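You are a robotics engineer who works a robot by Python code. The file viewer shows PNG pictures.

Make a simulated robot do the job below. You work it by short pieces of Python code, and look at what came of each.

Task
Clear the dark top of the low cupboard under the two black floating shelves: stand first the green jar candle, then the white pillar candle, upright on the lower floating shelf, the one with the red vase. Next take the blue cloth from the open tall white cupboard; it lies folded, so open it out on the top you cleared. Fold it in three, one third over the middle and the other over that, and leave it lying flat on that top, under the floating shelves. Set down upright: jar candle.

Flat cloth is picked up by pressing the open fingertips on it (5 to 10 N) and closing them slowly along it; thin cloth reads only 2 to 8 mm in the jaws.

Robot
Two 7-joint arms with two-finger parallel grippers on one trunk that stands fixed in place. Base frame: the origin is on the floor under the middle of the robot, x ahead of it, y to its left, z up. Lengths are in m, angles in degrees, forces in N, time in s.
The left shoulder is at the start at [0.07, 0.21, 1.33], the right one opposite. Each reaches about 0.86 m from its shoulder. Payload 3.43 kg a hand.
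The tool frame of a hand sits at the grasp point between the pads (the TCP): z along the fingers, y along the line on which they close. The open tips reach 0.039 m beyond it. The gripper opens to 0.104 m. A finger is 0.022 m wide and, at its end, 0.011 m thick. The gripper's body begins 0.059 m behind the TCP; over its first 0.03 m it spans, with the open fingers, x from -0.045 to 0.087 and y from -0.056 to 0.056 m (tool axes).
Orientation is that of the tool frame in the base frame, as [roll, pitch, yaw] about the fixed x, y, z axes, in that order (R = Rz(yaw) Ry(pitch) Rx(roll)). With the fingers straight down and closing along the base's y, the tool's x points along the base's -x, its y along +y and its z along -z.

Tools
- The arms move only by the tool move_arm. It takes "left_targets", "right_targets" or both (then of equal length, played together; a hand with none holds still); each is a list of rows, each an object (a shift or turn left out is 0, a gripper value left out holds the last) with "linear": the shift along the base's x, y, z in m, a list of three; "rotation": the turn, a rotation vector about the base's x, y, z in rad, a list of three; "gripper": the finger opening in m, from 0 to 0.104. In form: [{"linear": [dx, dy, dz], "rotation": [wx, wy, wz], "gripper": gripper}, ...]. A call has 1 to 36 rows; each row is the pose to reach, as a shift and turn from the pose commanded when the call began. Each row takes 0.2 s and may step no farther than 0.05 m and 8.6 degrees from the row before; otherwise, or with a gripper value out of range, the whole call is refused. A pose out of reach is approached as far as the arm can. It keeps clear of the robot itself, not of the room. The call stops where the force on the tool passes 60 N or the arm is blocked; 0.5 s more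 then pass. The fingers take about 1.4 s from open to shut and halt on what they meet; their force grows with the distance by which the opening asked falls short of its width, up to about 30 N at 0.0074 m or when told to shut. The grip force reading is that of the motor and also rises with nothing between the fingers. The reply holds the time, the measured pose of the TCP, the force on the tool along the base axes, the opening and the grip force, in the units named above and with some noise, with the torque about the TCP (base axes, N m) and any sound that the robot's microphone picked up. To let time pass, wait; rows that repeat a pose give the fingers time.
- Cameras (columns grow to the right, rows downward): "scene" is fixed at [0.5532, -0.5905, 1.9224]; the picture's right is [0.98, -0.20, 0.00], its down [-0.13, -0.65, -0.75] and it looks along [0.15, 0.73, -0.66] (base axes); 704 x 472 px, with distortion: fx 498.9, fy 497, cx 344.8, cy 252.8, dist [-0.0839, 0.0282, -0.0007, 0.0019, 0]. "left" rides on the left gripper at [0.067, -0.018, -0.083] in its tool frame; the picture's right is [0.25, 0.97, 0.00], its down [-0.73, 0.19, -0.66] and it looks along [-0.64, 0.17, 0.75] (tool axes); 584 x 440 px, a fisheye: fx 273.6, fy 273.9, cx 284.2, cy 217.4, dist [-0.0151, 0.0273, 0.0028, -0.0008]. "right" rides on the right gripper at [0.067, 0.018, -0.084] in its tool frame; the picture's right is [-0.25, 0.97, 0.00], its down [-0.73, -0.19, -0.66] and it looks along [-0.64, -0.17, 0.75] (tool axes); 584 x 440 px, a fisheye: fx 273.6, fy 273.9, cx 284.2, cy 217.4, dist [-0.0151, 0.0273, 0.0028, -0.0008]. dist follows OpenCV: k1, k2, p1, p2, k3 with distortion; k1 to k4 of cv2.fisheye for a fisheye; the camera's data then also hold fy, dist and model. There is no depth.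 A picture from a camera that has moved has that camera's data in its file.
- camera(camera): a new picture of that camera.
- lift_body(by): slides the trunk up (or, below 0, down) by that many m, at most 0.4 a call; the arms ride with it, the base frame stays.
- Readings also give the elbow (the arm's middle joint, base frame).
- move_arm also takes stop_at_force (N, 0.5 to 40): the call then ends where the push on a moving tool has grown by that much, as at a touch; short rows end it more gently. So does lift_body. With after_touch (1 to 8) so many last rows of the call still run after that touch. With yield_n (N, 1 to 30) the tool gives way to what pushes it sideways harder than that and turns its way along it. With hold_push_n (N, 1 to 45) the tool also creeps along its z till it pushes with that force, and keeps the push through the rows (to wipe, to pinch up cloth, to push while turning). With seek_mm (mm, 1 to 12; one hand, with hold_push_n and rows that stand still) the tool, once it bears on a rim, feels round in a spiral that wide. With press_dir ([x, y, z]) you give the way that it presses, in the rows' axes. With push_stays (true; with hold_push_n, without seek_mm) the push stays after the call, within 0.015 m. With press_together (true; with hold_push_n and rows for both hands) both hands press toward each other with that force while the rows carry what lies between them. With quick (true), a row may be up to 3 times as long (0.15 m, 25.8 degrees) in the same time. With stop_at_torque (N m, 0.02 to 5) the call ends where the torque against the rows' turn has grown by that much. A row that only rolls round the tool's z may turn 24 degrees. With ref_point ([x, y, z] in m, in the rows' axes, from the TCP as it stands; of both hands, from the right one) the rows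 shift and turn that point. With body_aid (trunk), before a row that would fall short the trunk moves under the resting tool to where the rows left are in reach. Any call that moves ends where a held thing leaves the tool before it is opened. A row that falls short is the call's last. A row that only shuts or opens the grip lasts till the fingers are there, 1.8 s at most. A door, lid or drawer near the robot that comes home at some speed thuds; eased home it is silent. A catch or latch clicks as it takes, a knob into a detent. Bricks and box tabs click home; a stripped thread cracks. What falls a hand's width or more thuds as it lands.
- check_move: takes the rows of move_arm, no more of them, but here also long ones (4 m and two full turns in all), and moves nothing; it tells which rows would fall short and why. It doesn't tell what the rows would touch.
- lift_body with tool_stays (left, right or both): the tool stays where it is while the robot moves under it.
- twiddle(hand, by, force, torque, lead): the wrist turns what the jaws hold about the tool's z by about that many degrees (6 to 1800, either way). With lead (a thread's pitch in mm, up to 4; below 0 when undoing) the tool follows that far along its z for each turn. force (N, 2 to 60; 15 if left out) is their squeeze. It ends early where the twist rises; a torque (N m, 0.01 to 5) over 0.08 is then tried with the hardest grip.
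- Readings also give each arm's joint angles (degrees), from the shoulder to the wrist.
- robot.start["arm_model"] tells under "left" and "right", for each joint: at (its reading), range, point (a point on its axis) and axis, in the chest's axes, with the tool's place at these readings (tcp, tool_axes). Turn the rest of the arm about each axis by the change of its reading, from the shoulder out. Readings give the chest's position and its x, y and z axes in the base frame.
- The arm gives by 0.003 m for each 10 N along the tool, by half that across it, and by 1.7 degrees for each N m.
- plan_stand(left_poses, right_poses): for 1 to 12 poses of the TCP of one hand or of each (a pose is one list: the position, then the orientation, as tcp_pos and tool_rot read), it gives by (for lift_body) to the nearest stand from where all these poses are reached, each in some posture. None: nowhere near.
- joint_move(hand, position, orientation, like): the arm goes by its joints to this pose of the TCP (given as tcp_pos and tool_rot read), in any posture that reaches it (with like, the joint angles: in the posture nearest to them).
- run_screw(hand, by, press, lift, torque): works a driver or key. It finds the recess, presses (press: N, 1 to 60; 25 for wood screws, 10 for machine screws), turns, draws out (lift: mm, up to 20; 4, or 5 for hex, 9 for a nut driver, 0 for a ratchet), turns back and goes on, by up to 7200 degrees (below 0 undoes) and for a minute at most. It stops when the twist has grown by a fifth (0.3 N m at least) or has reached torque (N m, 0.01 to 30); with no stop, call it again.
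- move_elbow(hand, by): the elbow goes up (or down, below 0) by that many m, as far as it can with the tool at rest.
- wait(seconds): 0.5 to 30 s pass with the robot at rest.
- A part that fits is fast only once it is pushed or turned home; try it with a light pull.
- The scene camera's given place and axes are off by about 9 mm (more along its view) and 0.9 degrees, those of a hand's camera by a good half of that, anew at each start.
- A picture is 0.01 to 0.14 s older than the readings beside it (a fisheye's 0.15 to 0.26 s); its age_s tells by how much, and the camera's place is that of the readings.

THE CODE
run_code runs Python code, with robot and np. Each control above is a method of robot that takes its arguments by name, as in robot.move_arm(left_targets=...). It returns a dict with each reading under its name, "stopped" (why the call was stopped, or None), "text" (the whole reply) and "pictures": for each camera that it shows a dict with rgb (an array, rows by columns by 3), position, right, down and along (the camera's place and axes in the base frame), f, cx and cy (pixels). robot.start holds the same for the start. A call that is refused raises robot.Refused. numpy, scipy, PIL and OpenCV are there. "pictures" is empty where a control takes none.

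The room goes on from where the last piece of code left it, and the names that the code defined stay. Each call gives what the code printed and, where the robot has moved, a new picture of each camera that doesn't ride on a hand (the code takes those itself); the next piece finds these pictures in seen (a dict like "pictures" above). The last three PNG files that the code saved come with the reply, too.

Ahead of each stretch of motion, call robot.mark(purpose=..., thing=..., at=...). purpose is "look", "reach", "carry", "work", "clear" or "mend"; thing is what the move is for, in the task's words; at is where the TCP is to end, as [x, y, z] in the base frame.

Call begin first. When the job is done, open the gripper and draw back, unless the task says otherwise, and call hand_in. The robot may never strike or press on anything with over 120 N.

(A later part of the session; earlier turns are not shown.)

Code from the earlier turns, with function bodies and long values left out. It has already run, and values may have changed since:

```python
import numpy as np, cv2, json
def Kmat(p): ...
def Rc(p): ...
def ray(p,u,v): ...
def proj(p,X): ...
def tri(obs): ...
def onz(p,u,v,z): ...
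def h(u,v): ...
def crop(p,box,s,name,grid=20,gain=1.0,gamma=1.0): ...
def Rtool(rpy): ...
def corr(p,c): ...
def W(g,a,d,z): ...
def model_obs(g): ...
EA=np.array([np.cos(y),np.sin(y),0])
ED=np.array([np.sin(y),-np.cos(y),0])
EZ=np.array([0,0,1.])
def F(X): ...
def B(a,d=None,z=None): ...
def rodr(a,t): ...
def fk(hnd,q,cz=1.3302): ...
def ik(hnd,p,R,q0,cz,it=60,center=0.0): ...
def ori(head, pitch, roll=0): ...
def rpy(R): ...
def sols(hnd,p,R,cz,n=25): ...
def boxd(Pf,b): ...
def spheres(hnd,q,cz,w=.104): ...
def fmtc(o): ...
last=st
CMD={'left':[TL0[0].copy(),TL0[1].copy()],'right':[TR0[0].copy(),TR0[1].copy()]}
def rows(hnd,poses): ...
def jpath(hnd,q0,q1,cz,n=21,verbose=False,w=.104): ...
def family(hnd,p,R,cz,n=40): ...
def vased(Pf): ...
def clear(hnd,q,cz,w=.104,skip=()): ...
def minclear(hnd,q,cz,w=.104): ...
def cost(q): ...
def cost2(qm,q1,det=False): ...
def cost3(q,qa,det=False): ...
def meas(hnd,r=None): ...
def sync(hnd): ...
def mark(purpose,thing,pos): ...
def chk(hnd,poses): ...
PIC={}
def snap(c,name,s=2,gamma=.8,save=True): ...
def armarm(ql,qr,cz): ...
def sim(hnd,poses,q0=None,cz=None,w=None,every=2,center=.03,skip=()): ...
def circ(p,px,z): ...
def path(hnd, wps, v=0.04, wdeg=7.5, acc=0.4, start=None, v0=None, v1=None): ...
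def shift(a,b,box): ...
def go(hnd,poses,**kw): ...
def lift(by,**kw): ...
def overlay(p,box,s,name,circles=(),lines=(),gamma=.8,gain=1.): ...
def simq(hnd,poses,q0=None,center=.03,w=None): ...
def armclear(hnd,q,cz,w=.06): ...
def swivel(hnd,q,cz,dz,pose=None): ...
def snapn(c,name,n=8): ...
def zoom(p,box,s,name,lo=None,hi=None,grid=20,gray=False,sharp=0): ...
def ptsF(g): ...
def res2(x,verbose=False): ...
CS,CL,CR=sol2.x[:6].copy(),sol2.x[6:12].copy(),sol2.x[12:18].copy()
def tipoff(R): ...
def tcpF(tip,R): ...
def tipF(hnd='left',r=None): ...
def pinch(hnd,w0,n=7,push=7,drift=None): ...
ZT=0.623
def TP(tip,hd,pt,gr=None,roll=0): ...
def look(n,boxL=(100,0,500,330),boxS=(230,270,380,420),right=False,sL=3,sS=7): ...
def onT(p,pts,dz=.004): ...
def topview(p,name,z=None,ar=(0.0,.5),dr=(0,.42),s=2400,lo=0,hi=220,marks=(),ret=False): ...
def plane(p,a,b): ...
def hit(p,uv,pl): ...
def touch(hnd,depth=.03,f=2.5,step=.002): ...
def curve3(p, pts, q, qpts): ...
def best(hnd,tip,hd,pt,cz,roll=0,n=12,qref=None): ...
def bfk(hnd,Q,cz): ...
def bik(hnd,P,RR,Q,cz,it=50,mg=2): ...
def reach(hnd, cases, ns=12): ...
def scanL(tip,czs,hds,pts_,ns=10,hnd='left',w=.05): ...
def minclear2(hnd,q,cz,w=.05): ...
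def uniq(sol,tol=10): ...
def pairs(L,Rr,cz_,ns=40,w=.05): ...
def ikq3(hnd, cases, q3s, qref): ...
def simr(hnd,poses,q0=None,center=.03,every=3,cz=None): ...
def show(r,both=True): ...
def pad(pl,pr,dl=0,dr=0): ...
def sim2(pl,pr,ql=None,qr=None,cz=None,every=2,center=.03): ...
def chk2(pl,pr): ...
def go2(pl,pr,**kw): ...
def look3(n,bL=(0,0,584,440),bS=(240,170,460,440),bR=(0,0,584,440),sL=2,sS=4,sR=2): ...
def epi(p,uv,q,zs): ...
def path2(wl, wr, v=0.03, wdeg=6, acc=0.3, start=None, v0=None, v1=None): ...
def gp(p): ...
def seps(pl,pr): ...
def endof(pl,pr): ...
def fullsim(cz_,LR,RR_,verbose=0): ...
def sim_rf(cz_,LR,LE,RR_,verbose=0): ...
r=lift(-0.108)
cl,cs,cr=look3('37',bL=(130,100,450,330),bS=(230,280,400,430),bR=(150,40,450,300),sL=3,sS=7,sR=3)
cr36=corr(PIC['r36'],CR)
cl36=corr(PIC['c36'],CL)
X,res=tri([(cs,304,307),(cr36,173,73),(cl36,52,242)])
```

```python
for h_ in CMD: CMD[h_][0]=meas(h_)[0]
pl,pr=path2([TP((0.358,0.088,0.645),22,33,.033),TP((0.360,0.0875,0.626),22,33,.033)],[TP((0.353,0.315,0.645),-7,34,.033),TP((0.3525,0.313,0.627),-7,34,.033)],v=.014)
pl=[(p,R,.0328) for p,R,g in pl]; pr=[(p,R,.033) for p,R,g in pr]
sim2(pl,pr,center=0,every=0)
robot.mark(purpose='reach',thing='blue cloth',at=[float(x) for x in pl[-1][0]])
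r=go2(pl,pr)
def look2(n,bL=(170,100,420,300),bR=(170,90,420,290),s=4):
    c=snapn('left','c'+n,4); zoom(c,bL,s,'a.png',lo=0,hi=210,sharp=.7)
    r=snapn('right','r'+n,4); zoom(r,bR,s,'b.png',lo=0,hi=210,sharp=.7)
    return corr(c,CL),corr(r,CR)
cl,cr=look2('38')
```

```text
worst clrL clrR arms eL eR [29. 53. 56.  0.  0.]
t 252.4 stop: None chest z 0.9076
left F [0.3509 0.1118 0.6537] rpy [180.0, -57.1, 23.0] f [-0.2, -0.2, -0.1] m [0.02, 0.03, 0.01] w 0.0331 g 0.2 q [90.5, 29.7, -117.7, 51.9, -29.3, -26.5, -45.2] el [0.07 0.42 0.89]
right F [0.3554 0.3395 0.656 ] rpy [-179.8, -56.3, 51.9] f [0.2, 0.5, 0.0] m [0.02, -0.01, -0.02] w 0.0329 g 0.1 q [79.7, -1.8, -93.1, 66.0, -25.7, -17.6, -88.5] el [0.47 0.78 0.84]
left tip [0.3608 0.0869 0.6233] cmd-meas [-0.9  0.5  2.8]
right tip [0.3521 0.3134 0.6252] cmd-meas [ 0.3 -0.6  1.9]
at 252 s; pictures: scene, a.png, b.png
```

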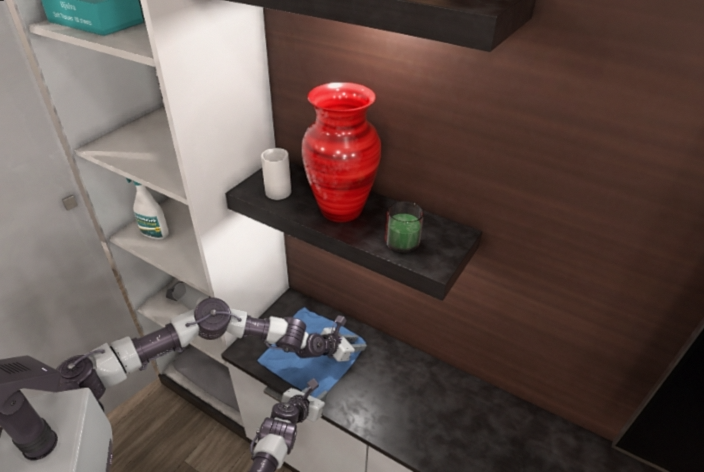

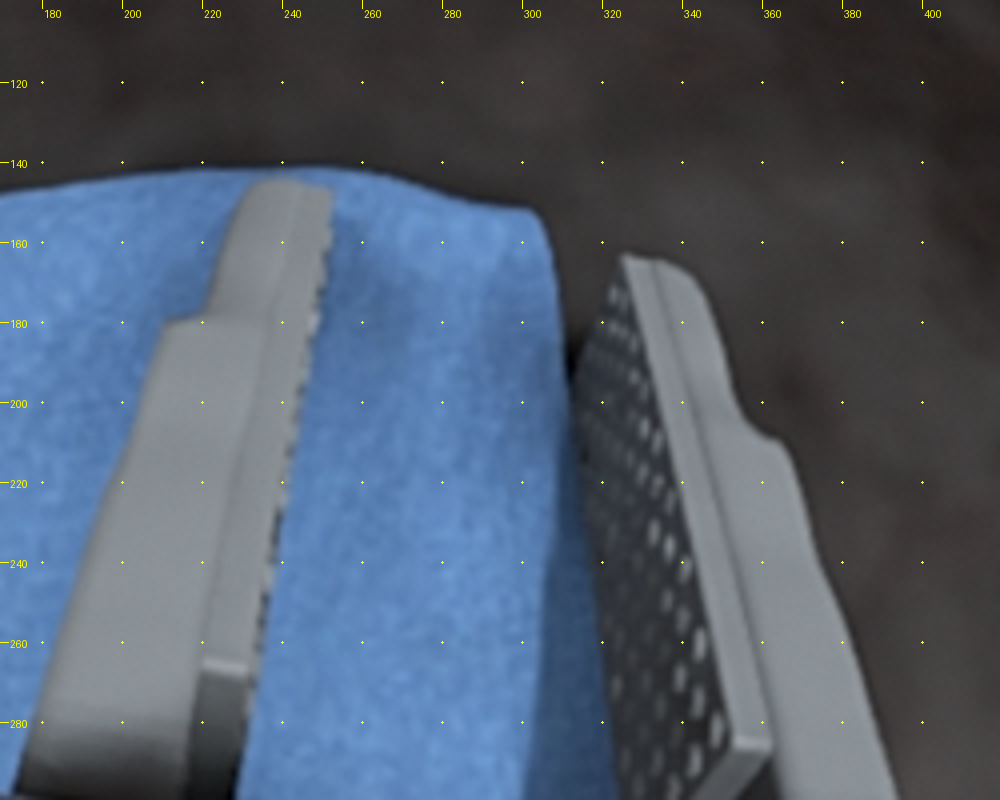

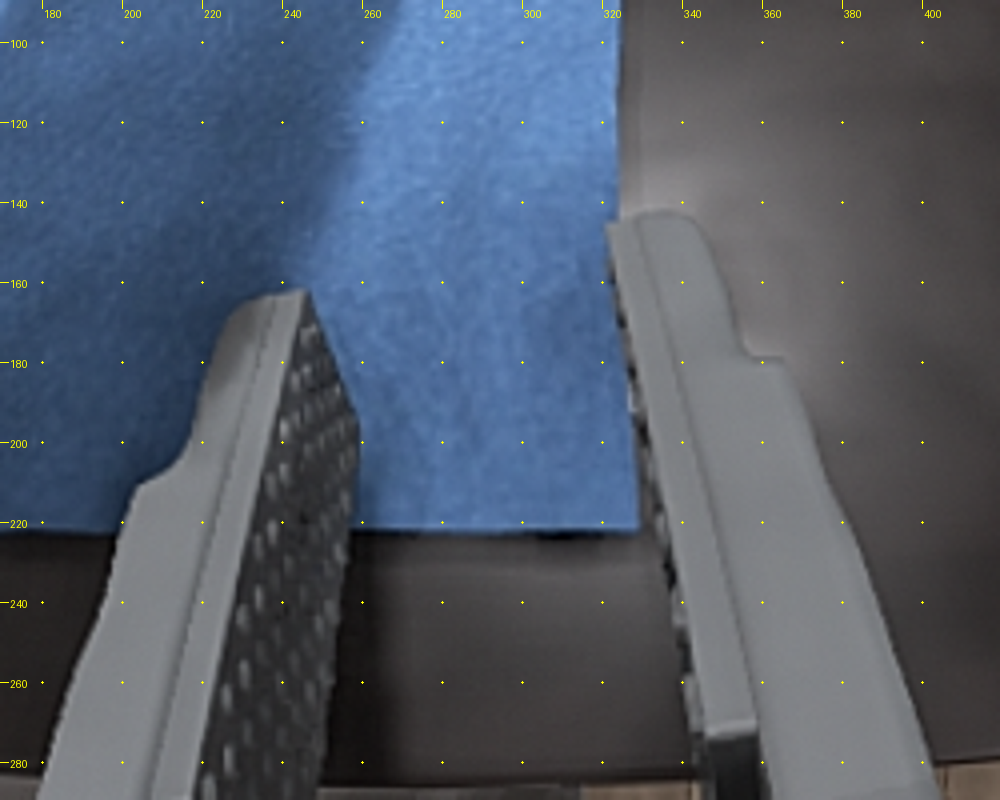

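```python
def pinch2(shiftL,shiftR,sign,w0=.033,push=7,nstill=5,n=8):
    # sign: -1 = inner finger is the left one (drift to the left)
    out=[]
    for hnd,sh in(('left',shiftL),('right',shiftR)):
        p0=meas(hnd)[0]; CMD[hnd][0]=p0.copy(); R0=CMD[hnd][1]; y=R0[:,1]*np.sign(R0[:,1]@EA); y=y-EZ*(y@EZ)
        p1=p0+sh; ps=[(p1,R0,None)]*nstill
        for w in np.linspace(w0,0,n+1)[1:]: ps.append((p1+sign*y*(w0-w)/2*.92,R0,float(w)))
        ps.append(ps[-1]); out.append(ps)
    return go2(*out,hold_push_n=push,press_dir=[0,0,-1])
robot.mark(purpose='reach',thing='blue cloth',at=[float(x) for x in meas('left')[0]-EA*.018-EZ*.005])
r=pinch2(-EA*.004,-EA*.0035,-1)
cl,cr=look2('39',bL=(120,100,420,320),bR=(120,20,420,290),s=3)
```

```text
t 255.5 stop: None chest z 0.9051
left F [0.3357 0.1074 0.6499] rpy [179.1, -57.5, 23.8] f [0.0, -2.7, 6.8] m [0.0, -0.05, -0.04] w 0.0024 g 10.3 q [90.1, 32.4, -118.2, 54.1, -27.1, -27.0, -45.8] el [0.06 0.42 0.89]
right F [0.3391 0.3405 0.6503] rpy [179.8, -56.9, 52.0] f [3.4, 1.6, 6.1] m [0.09, -0.1, -0.06] w 0.0026 g 3.0 q [78.4, -2.9, -93.7, 67.0, -24.3, -20.2, -88.5] el [0.46 0.77 0.83]
left tip [0.3459 0.0824 0.6197] cmd-meas [0. 0. 0.]
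right tip [0.3359 0.314  0.6198] cmd-meas [0. 0. 0.]
at 255 s; pictures: scene, a.png, b.png
```

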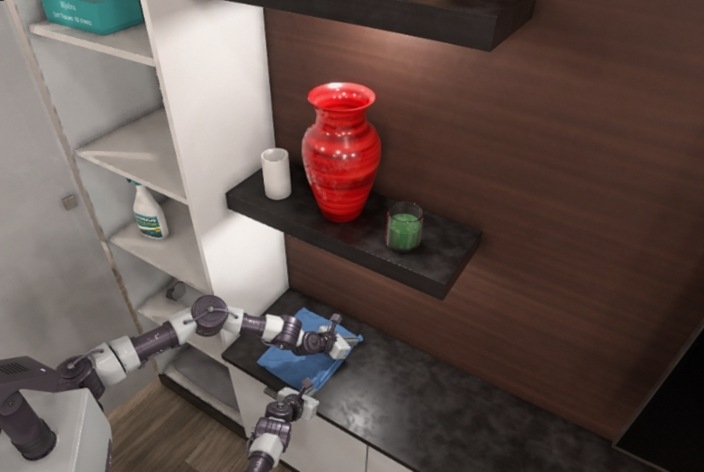

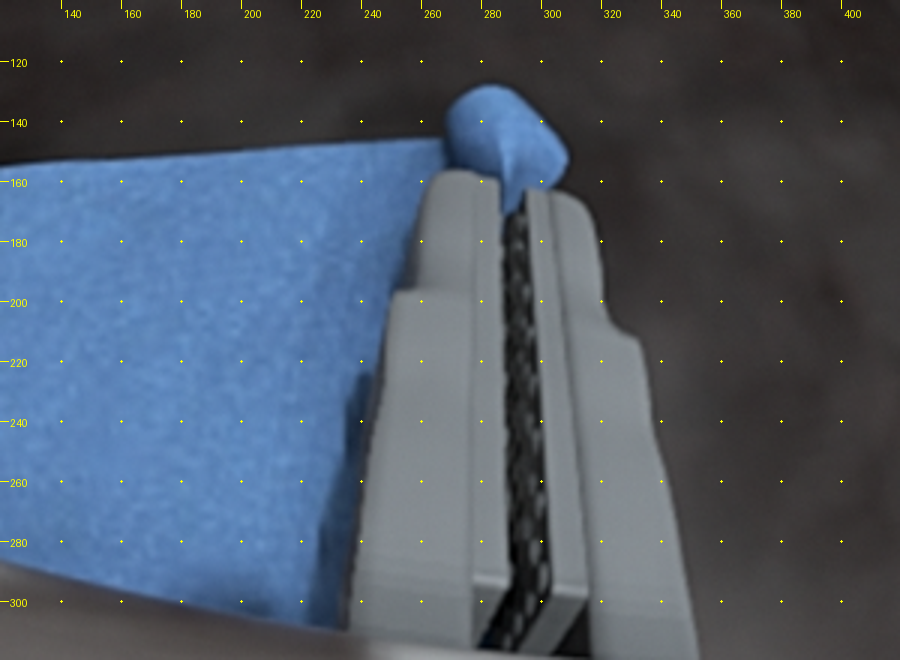

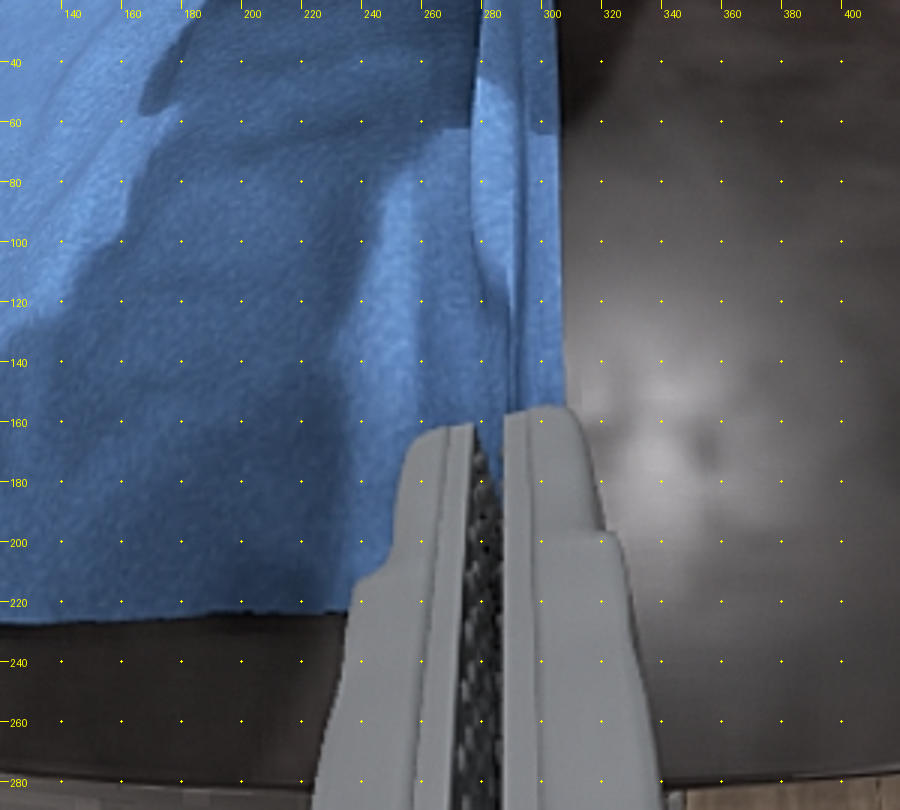

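```python
for h_ in CMD: CMD[h_][0]=meas(h_)[0]
wl=[TP((0.335,0.082,0.647),19,34),TP((0.296,0.080,0.668),10,36),TP((0.263,0.078,0.65),3,38),TP((0.254,0.077,0.636),1,38)]
wr=[TP((0.324,0.3135,0.649),-7,34),TP((0.282,0.311,0.671),-9,33),TP((0.247,0.309,0.651),-11,32),TP((0.237,0.308,0.637),-11,32)]
pl,pr=path2(wl,wr,v=.014,wdeg=4); print(len(pl),seps([CMD['left']],[CMD['right']]),seps(pl,pr)); sim2(pl,pr,center=0,every=3)
robot.mark(purpose='work',thing='blue cloth',at=[float(x) for x in pl[-1][0]])
r=go2(pl,pr)
cl,cs,cr=look3('40',bL=(100,80,450,330),bS=(240,290,380,420),bR=(100,0,450,300),sL=3,sS=8,sR=3)
```

```text
13 [0.232] [0.232 0.232 0.232 0.232 0.232 0.232 0.232 0.232 0.232 0.232 0.233 0.233 0.232]
0 L [0.345 0.083 0.623] [  90.   31. -118.   52.  -28.  -26.  -46.] e0 c34 R [0.335 0.314 0.623] [ 79.  -3. -93.  66. -26. -19. -88.] e0 c51 arms 56
3 L [0.331 0.082 0.651] [  93.   32. -116.   54.  -36.  -27.  -43.] e0 c35 R [0.32  0.313 0.653] [ 82.  -4. -91.  68. -30. -21. -85.] e0 c77 arms 42
6 L [0.297 0.08  0.668] [  96.   33. -113.   55.  -46.  -30.  -37.] e0 c31 R [0.284 0.311 0.671] [ 83.  -7. -90.  70. -31. -23. -83.] e0 c92 arms 23
9 L [0.264 0.078 0.651] [  94.   33. -112.   53.  -51.  -32.  -32.] e0 c31 R [0.249 0.309 0.652] [ 80.  -9. -92.  70. -28. -24. -85.] e0 c71 arms 19
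12 L [0.254 0.077 0.636] [  92.   33. -112.   52.  -51.  -33.  -30.] e0 c32 R [0.237 0.308 0.637] [ 79. -11. -93.  69. -26. -25. -86.] e0 c56 arms 17
worst clrL clrR arms eL eR [30. 51. 17.  0.  0.]
t 258.4 stop: None chest z 0.9069
left F [0.2506 0.0991 0.6659] rpy [180.0, -51.7, 43.7] f [-2.6, -1.4, -0.8] m [0.01, 0.07, 0.02] w 0.0024 g 10.5 q [92.2, 34.4, -110.5, 53.5, -50.9, -33.7, -30.7] el [0.05 0.42 0.91]
right F [0.2401 0.3353 0.6619] rpy [-179.5, -58.1, 55.3] f [1.7, 2.1, -0.2] m [0.05, -0.04, -0.01] w 0.0026 g 3.1 q [78.3, -10.3, -93.6, 70.1, -25.0, -26.2, -86.0] el [0.42 0.75 0.83]
left tip [0.251  0.0753 0.6331] cmd-meas [3.  1.9 2.8]
right tip [0.2348 0.3085 0.632 ] cmd-meas [ 2.1 -0.5  5.1]
at 258 s; pictures: scene, a.png, b.png, c.png
```

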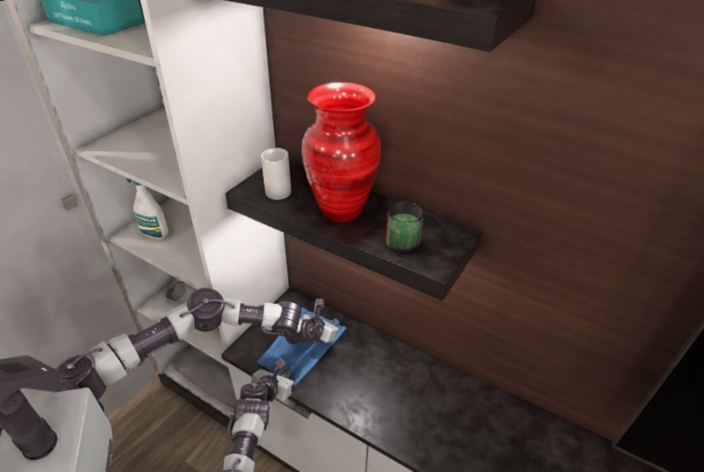

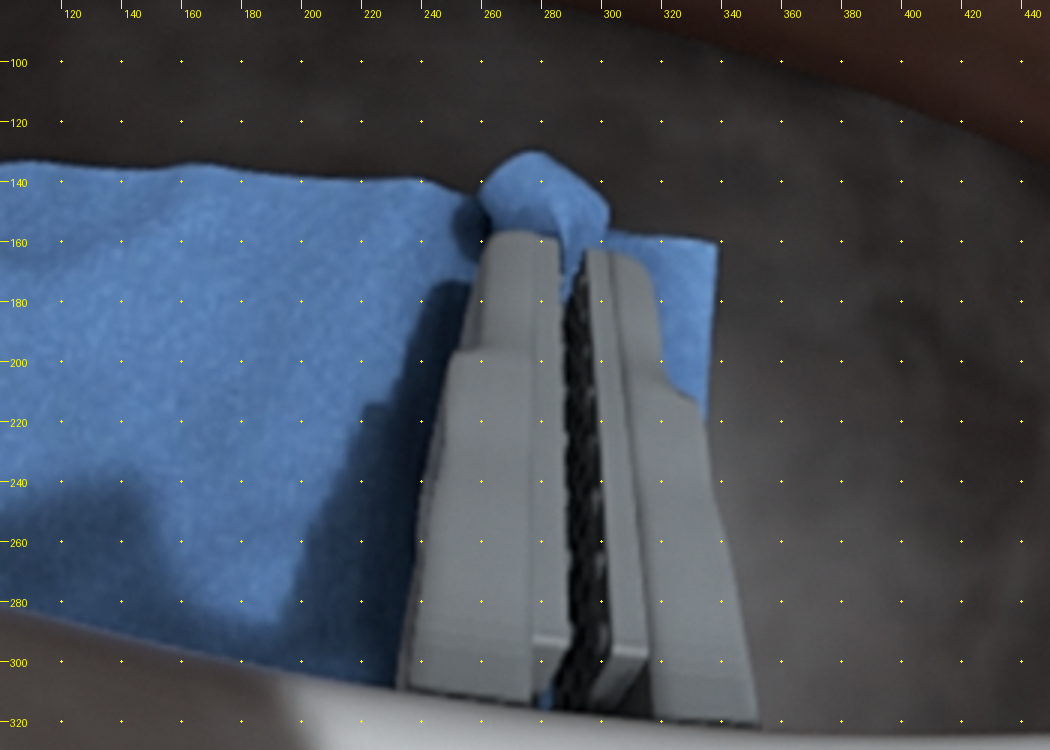

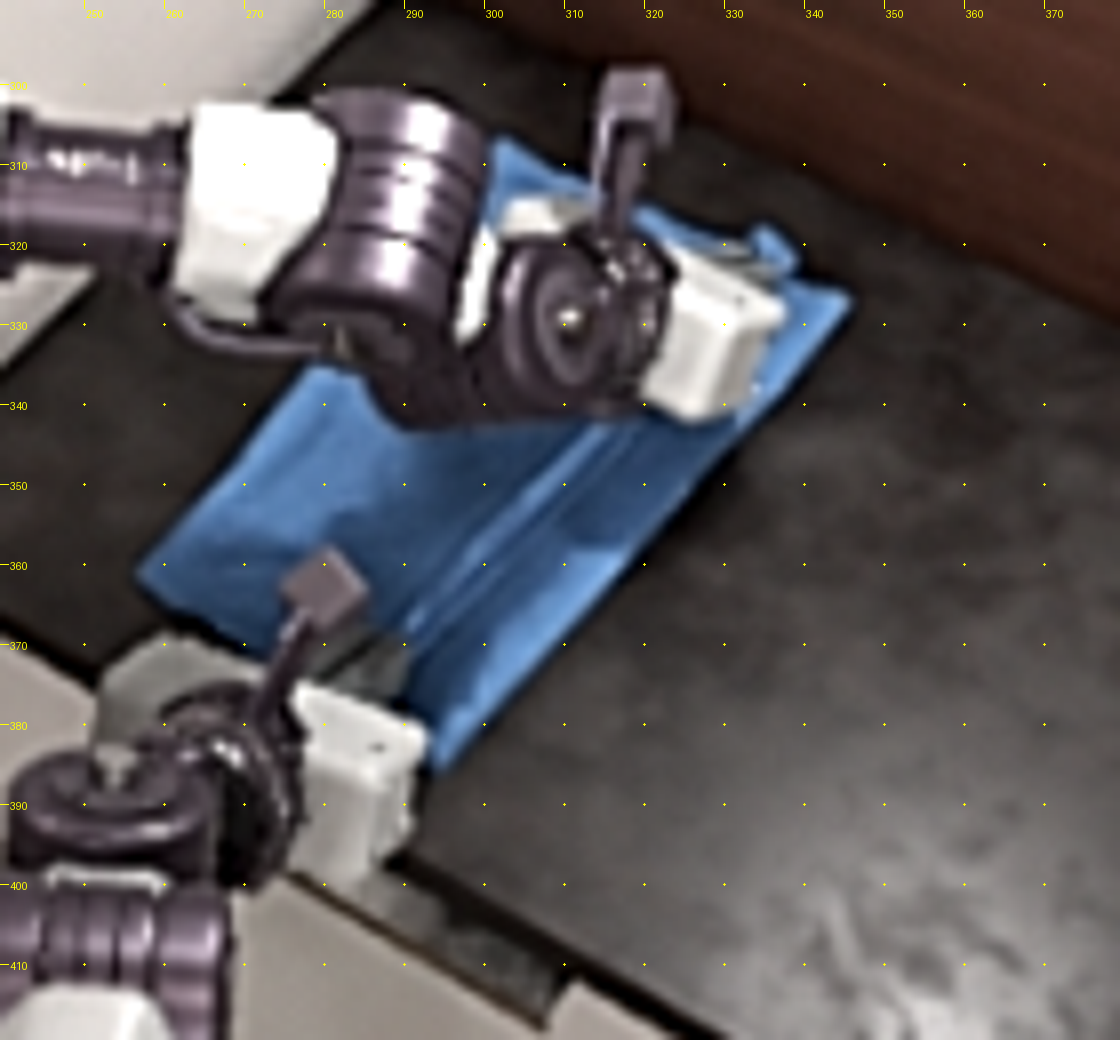

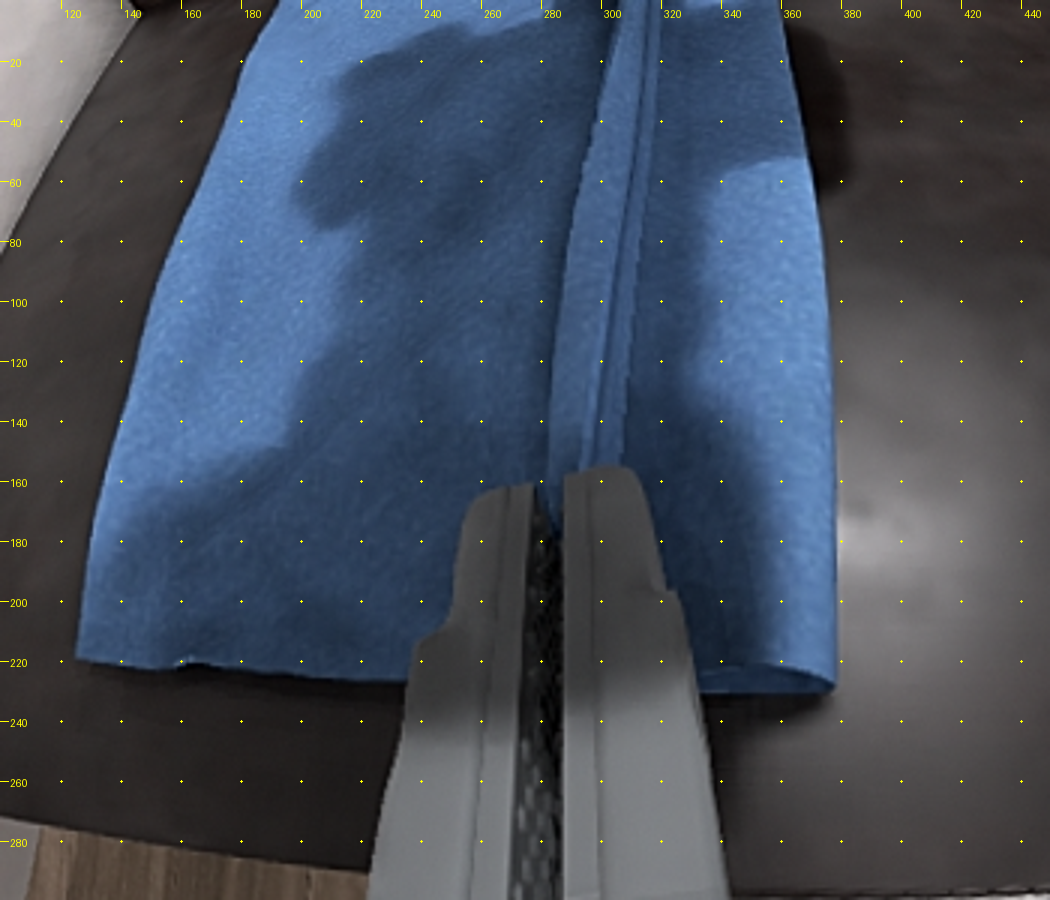

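```python
print('near',onT(cr,[(378,228),(378,180),(374,90),(361,5)],.008), onT(cr,[(124,218),(150,100),(190,0)],.004))
print('far',onT(cl,[(338,161),(335,215)],.008))
print('scene',onT(cs,[(345.5,326.5),(294.5,386),(256.5,361),(302,306.5)],.008))
topview(cr,'a.png',z=ZT+.008,ar=(.08,.33),dr=(.1,.37),s=4000,lo=10,hi=190)
```

```text
near [[0.281 0.335]
 [0.282 0.31 ]
 [0.286 0.248]
 [0.289 0.144]] [[0.116 0.328]
 [0.108 0.223]
 [0.098 0.053]]
far [[0.284 0.056]
 [0.285 0.089]]
scene [[0.28  0.051]
 [0.279 0.334]
 [0.122 0.326]
 [0.103 0.057]]
at 258 s; pictures: a.png
```

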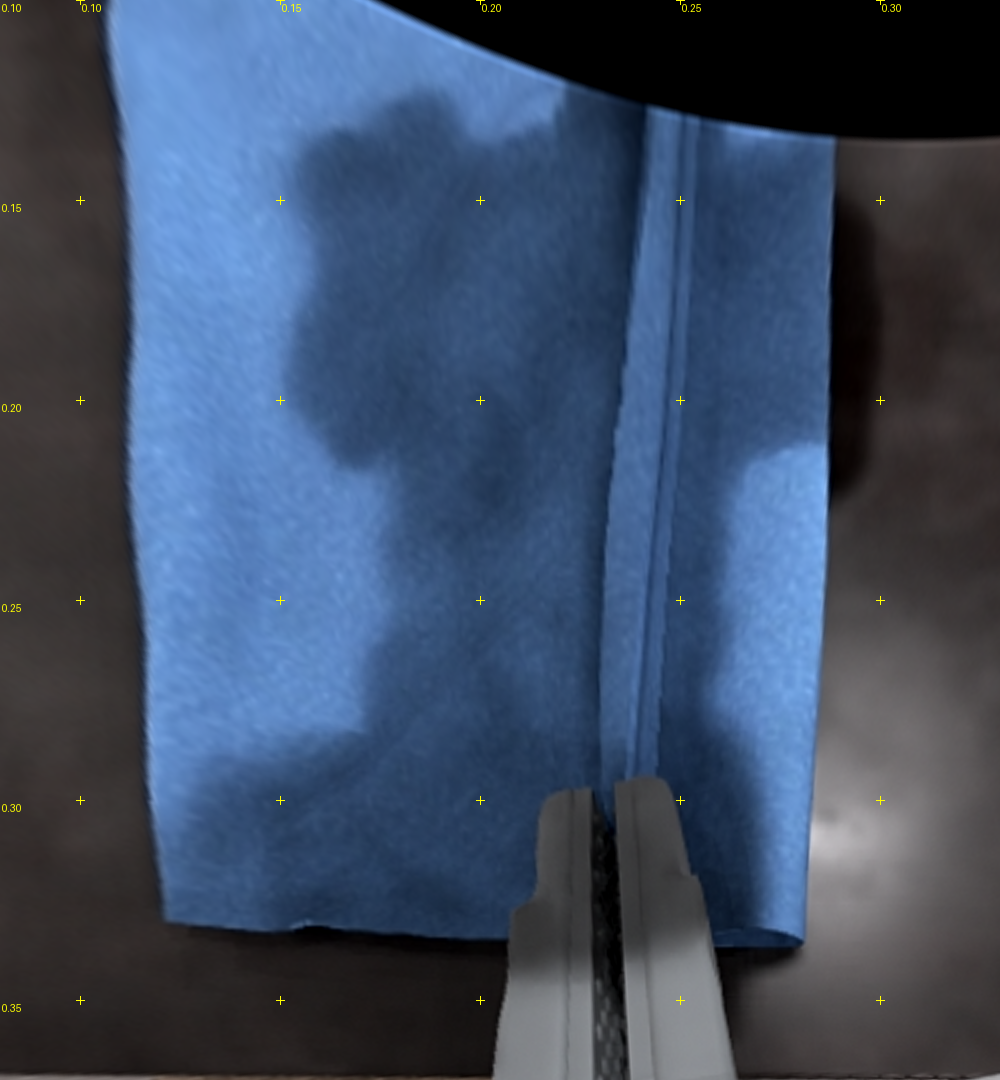

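```python
for h_ in CMD: CMD[h_][0]=meas(h_)[0]
def release2(sign,w1=.056,n=6,dL=0*EA,dR=0*EA,extra=0):
    out=[]
    for hnd,dd in(('left',dL),('right',dR)):
        p0,R0=CMD[hnd]; y=R0[:,1]*np.sign(R0[:,1]@EA); y=y-EZ*(y@EZ); ps=[]
        for k,w in enumerate(np.linspace(0.002,w1,n+1)[1:]): ps.append((p0+sign*y*(w/2+extra*w/w1)+dd*min(1,(k+1)/2),R0,float(w)))
        out.append(ps)
    return out
pl,pr=release2(-1,dL=ED*.002+EZ*.002,dR=-ED*.001+EZ*.004,extra=.002); sim2(pl,pr,center=0,every=0)
robot.mark(purpose='clear',thing='blue cloth',at=[float(x) for x in pl[-1][0]])
r=go2(pl,pr)
cl,cs,cr=look3('41',bL=(100,80,450,330),bS=(240,290,380,420),bR=(100,0,450,300),sL=3,sS=8,sR=3)
```

```text
worst clrL clrR arms eL eR [13. 54. 20.  0.  0.]
t 260.8 stop: None chest z 0.9069
left F [0.2221 0.1006 0.6648] rpy [-179.9, -52.2, 43.7] f [0.1, 0.1, 0.1] m [0.0, -0.01, 0.02] w 0.0564 g 0.0 q [93.3, 39.9, -110.8, 61.3, -51.3, -36.4, -29.4] el [0.01 0.41 0.91]
right F [0.2113 0.3398 0.667 ] rpy [179.9, -58.2, 55.9] f [-0.4, 0.9, -0.4] m [0.02, 0.02, -0.03] w 0.0556 g 0.1 q [78.1, -12.3, -93.5, 72.2, -25.7, -30.1, -84.5] el [0.41 0.75 0.83]
left tip [0.2225 0.0766 0.6322] cmd-meas [-1.5 -0.1  3.1]
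right tip [0.2061 0.313  0.6371] cmd-meas [-0.7  0.2 -1.1]
at 261 s; pictures: scene, a.png, b.png, c.png
```

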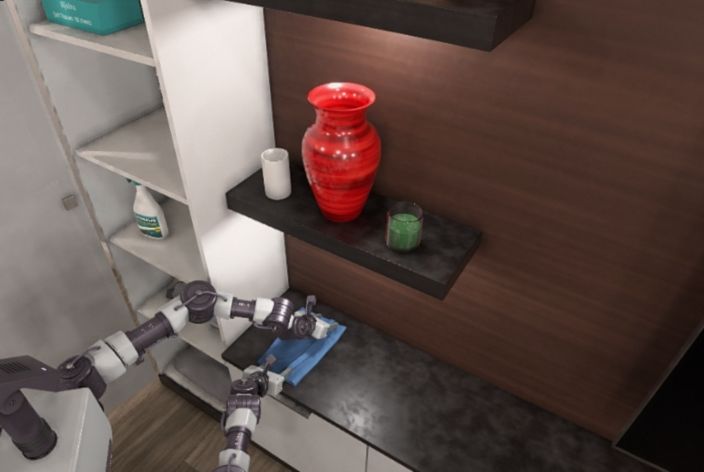

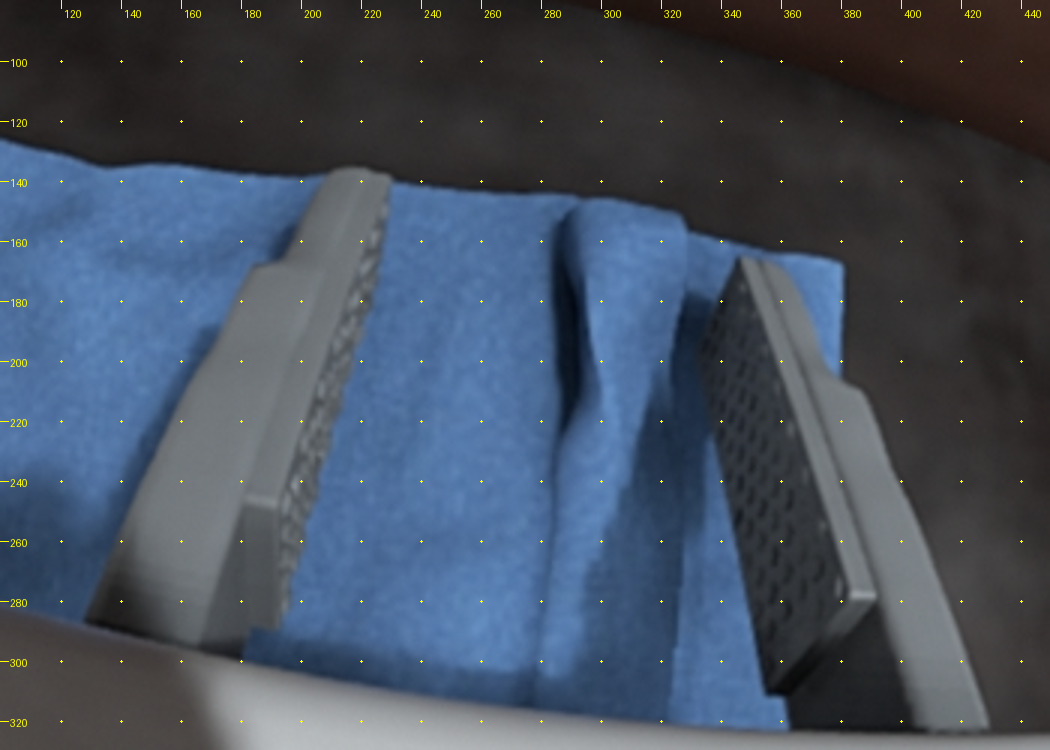

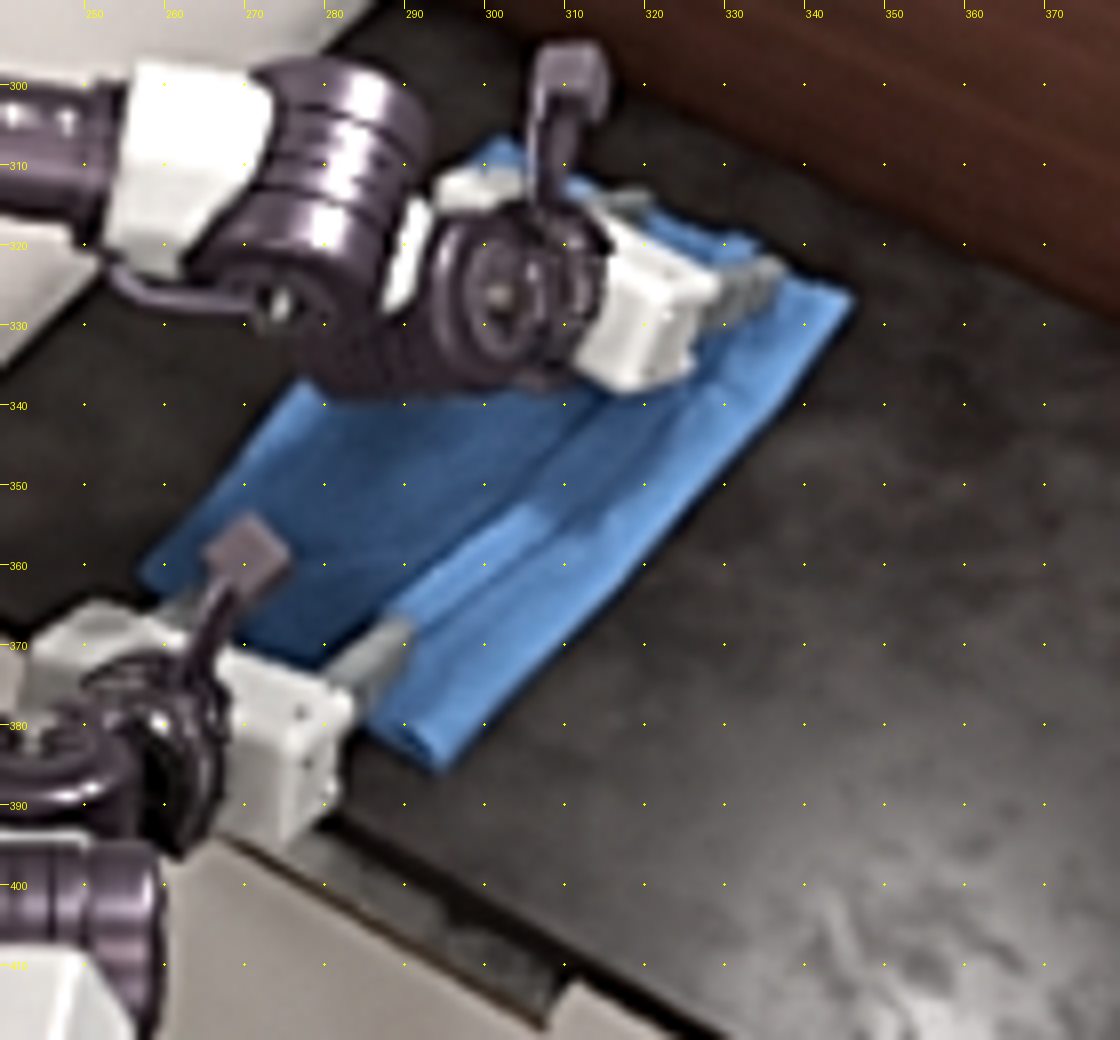

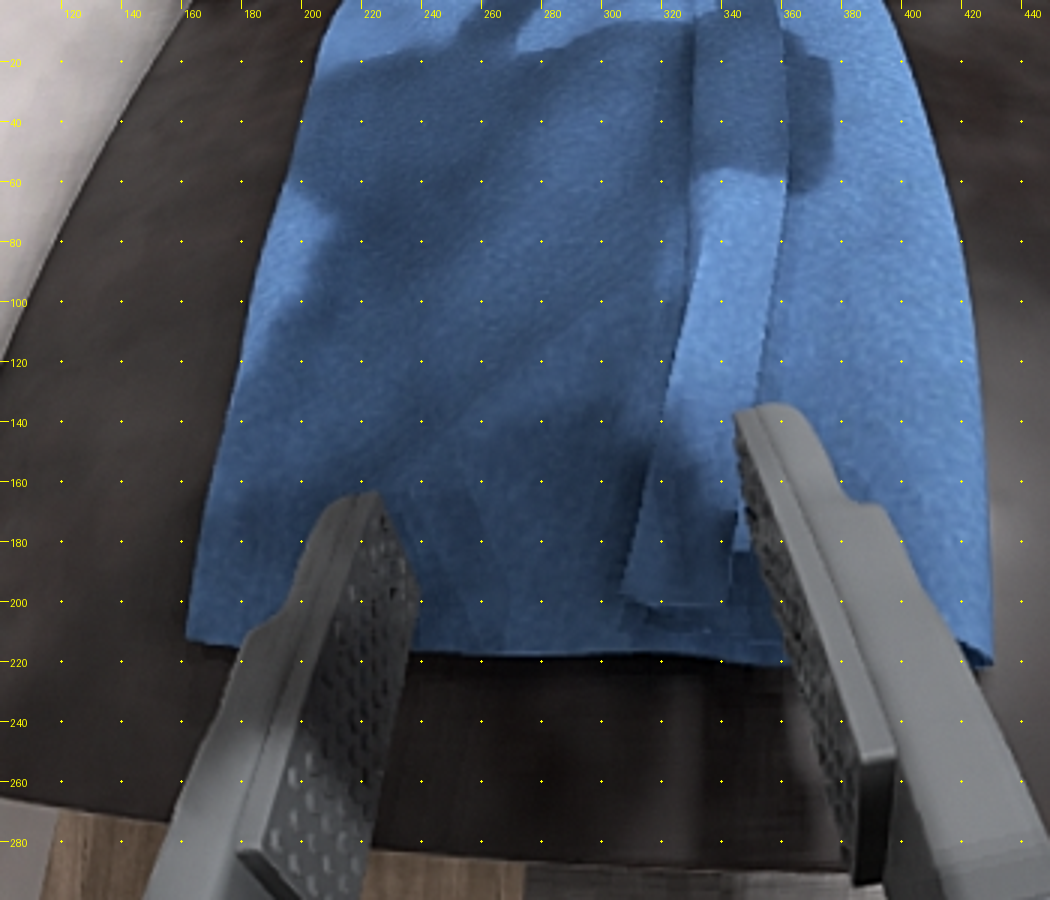

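```python
X,res=tri([(cl,327,151),(cs,334,319.5)]); print('far hem corner',F(X),res)
s=snapn('scene','sc41',12); cs=corr(s,CS); zoom(s,(275,330,345,395),14,'a.png',grid=10,sharp=1.2,lo=30,hi=200)
pl_=plane(cs,(291,368),(308,355))
print('edge',[hit(cr,uv,pl_).round(3).tolist() for uv in[(352,135),(357,95),(361,60)]])
pl_=plane(cs,(288,365.5),(304,353))
print('crease',[hit(cr,uv,pl_).round(3).tolist() for uv in[(322,135),(328,95),(330,62)]])
for dz in(.008,.014,.02,.026):
    print(dz,'R',onT(cr,[(343,201),(347,160),(307,198),(352,135),(322,135),(361,60),(330,60)],dz).tolist())
    print(dz,'L',onT(cl,[(327,151),(329,200),(324,300),(288,155),(297,205),(280,300)],dz).tolist())
zoom(PIC['r41'],(290,120,380,235),9,'b.png',lo=10,hi=140,sharp=1,grid=10)
zoom(PIC['c41'],(265,130,365,260),8,'c.png',lo=10,hi=190,sharp=1,grid=10)
for hnd in('left','right'):
    t,R=meas(hnd); y=R[:,1]*np.sign(R[:,1]@EA); print(hnd,'outer finger corner',F(t+R@[-.0105,0,.032]+y*last[hnd+'_width']/2))
```

```text
far hem corner [0.2414 0.0638 0.6532] [array([ 1.2, -2.5]), array([-0.3,  0.3])]
edge [[0.239, 0.296, 0.65], [0.244, 0.268, 0.648], [0.249, 0.235, 0.645]]
crease [[0.224, 0.293, 0.647], [0.227, 0.262, 0.642], [0.229, 0.221, 0.632]]
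0.008 R [[0.234, 0.324], [0.236, 0.3], [0.215, 0.322], [0.24, 0.284], [0.222, 0.283], [0.251, 0.219], [0.229, 0.217]]
0.008 L [[0.248, 0.054], [0.252, 0.083], [0.255, 0.138], [0.225, 0.062], [0.234, 0.09], [0.232, 0.141]]
0.014 R [[0.234, 0.326], [0.236, 0.303], [0.215, 0.325], [0.24, 0.288], [0.223, 0.287], [0.25, 0.225], [0.229, 0.224]]
0.014 L [[0.246, 0.057], [0.25, 0.085], [0.253, 0.138], [0.224, 0.065], [0.233, 0.091], [0.23, 0.14]]
0.02 R [[0.234, 0.329], [0.236, 0.307], [0.216, 0.327], [0.24, 0.292], [0.224, 0.291], [0.25, 0.232], [0.23, 0.231]]
0.02 L [[0.244, 0.06], [0.248, 0.087], [0.251, 0.137], [0.223, 0.067], [0.231, 0.093], [0.229, 0.139]]
0.026 R [[0.234, 0.331], [0.236, 0.31], [0.217, 0.329], [0.239, 0.296], [0.224, 0.295], [0.249, 0.239], [0.23, 0.238]]
0.026 L [[0.242, 0.063], [0.246, 0.089], [0.249, 0.137], [0.222, 0.07], [0.23, 0.094], [0.228, 0.139]]
left outer finger corner [0.2506 0.0823 0.6369]
right outer finger corner [0.2345 0.3133 0.6412]
at 261 s; pictures: a.png, b.png, c.png
```

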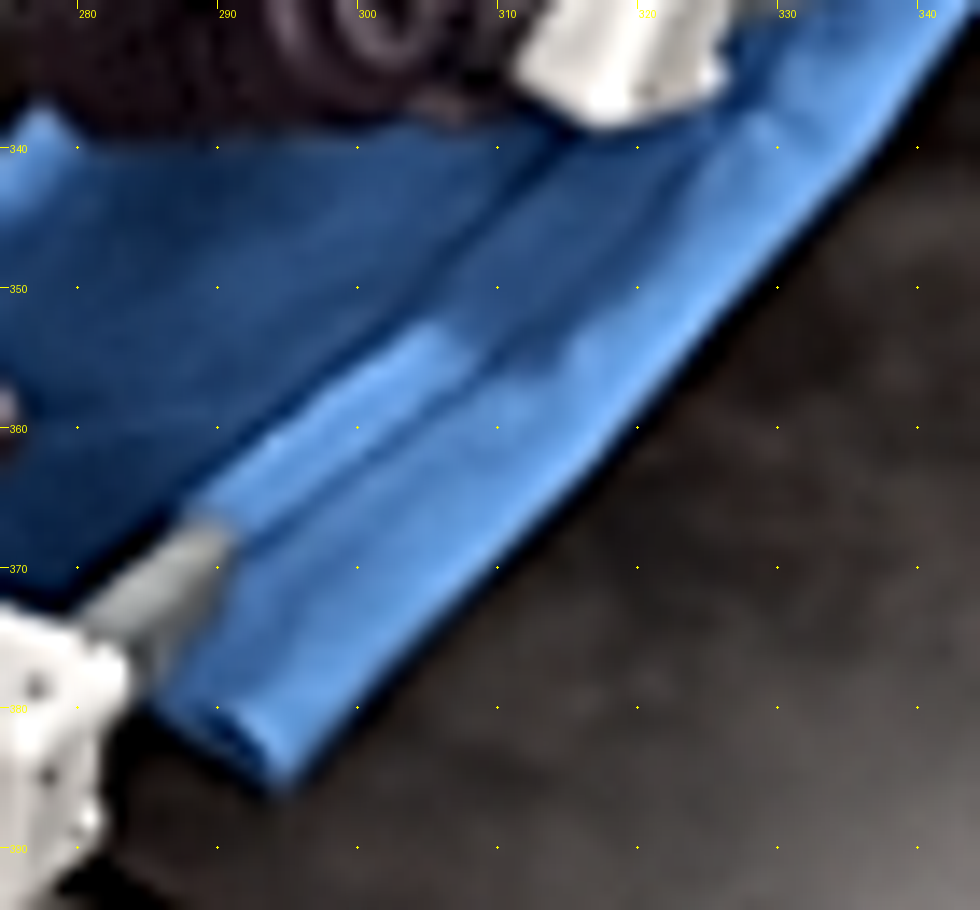

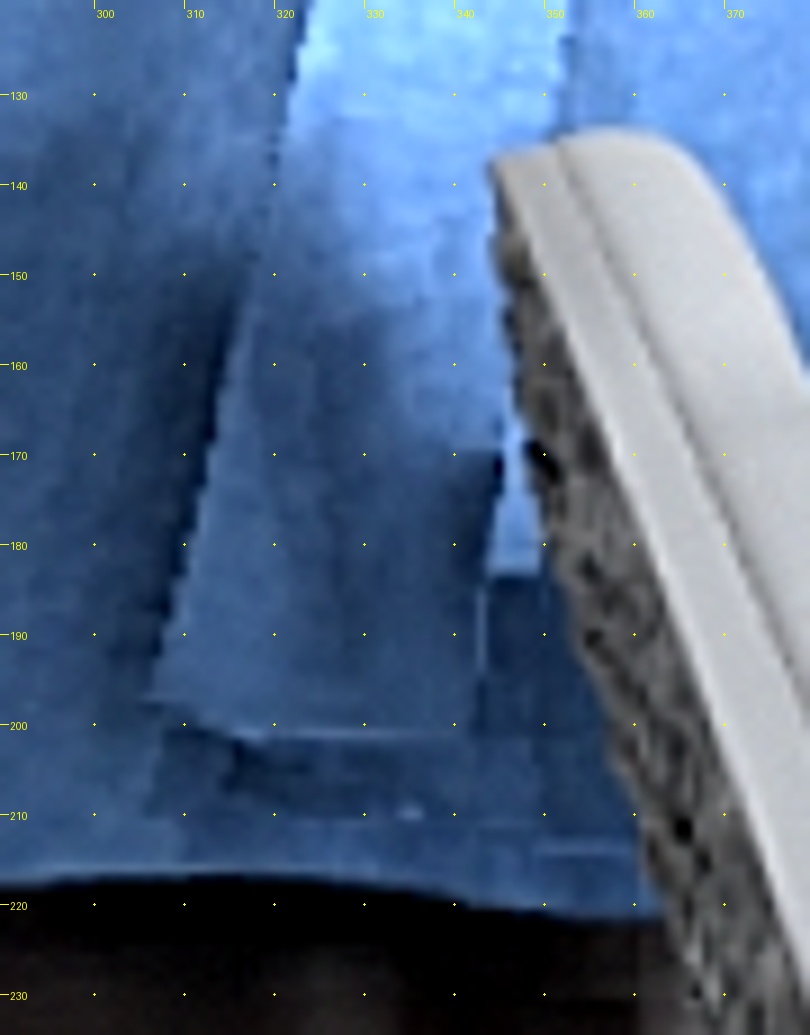

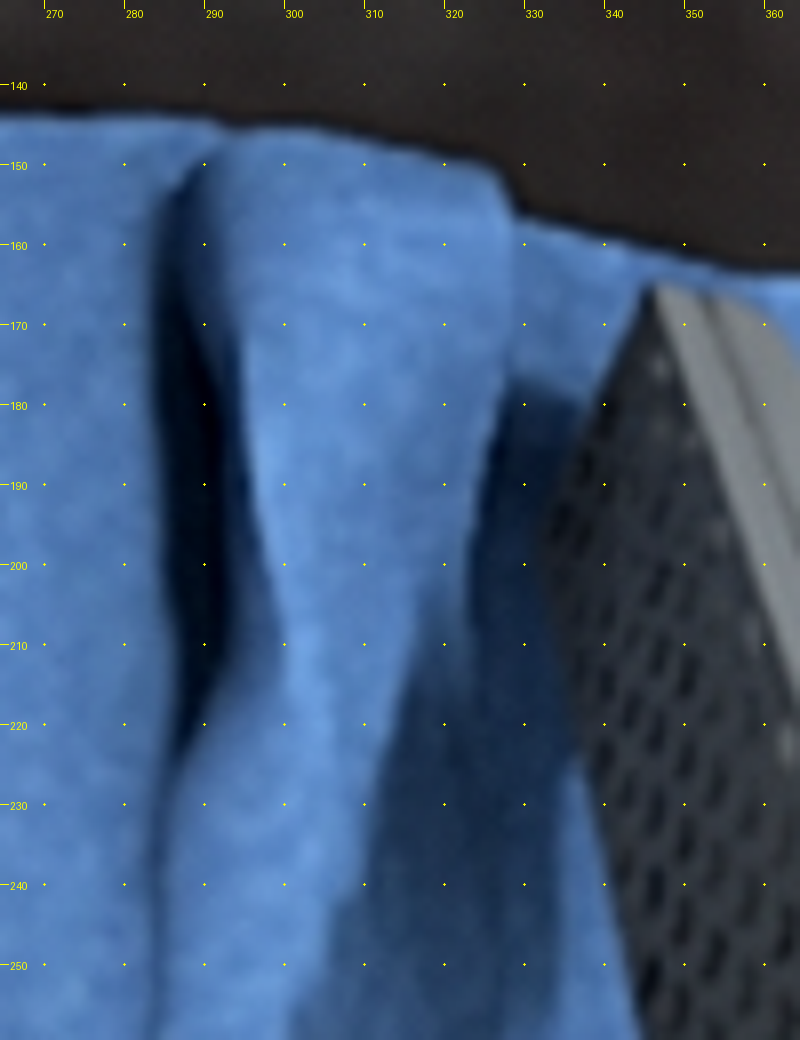

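```python
for h_ in CMD: CMD[h_][0]=meas(h_)[0]
wl=[TP((0.205,0.075,0.632),-3,38,.048),TP((0.172,0.073,0.628),-10,39,.033)]
wr=[TP((0.19,0.313,0.633),-13,31,.048),TP((0.157,0.311,0.629),-18,30,.033)]
pl,pr=path2(wl,wr,v=.008,wdeg=3); print(len(pl)); 
def gsteps(ps,w0,mn=.0035):
    out=[]; cur=w0; fin=ps[-1][2]
    for i,(p,R,g) in enumerate(ps):
        if abs(g-cur)>=mn and (abs(g-fin)>=mn or abs(g-fin)<1e-6): cur=g
        elif abs(g-fin)<mn and abs(cur-fin)>=mn: cur=fin
        out.append((p,R,float(cur) if cur!=w0 else None))
    return out
pl=gsteps(pl,.056); pr=gsteps(pr,.056); print([g for p,R,g in pl])
sim2(pl,pr,center=0,every=2)
```

```text
9
[None, None, 0.04922317141624112, 0.045422564058244415, 0.04173000719934841, 0.03821355585251344, 0.033, 0.033, 0.033]
0 L [0.22  0.076 0.632] [  92.   39. -111.   59.  -51.  -35.  -30.] e0 c13 R [0.204 0.313 0.636] [ 78. -13. -94.  71. -26. -29. -85.] e0 c57 arms 22
2 L [0.208 0.075 0.632] [  92.   39. -110.   58.  -53.  -36.  -28.] e0 c13 R [0.192 0.313 0.633] [ 77. -13. -95.  70. -24. -28. -86.] e0 c53 arms 25
4 L [0.191 0.074 0.631] [  92.   39. -109.   57.  -56.  -37.  -25.] e0 c13 R [0.176 0.313 0.631] [ 77. -14. -95.  70. -22. -27. -88.] e0 c49 arms 29
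6 L [0.178 0.073 0.629] [  92.   39. -109.   56.  -58.  -37.  -23.] e0 c14 R [0.163 0.312 0.629] [ 76. -15. -96.  69. -21. -25. -89.] e0 c45 arms 32
8 L [0.172 0.073 0.628] [  91.   39. -109.   55.  -58.  -37.  -22.] e0 c14 R [0.157 0.311 0.629] [ 76. -16. -96.  68. -21. -24. -89.] e0 c44 arms 33
worst clrL clrR arms eL eR [13. 44. 22.  0.  0.]
at 261 s; pictures: none, as the robot has not moved
```

```python
robot.mark(purpose='work',thing='blue cloth',at=[float(x) for x in pl[-1][0]])
r=go2(pl,pr)
cl,cs,cr=look3('42',bL=(120,80,470,330),bS=(240,290,380,420),bR=(150,0,500,300),sL=3,sS=8,sR=3)
```

```text
t 262.9 stop: None chest z 0.9069
left F [0.1765 0.0985 0.6638] rpy [-179.9, -51.0, 54.7] f [0.4, -0.2, -0.5] m [0.01, 0.01, 0.0] w 0.033 g 0.1 q [92.2, 40.2, -107.8, 57.6, -60.0, -38.7, -21.4] el [0.01 0.41 0.91]
right F [0.1644 0.3385 0.6572] rpy [-179.9, -60.0, 62.6] f [-0.6, 0.3, -0.6] m [0.03, 0.01, -0.05] w 0.0331 g 0.1 q [76.6, -15.6, -95.9, 69.6, -21.1, -25.1, -89.1] el [0.39 0.74 0.83]
left tip [0.1725 0.0755 0.6307] cmd-meas [-0.5 -2.5 -2.7]
right tip [0.1557 0.3116 0.6282] cmd-meas [ 1.3 -0.6  0.8]
at 263 s; pictures: scene, a.png, b.png, c.png
```

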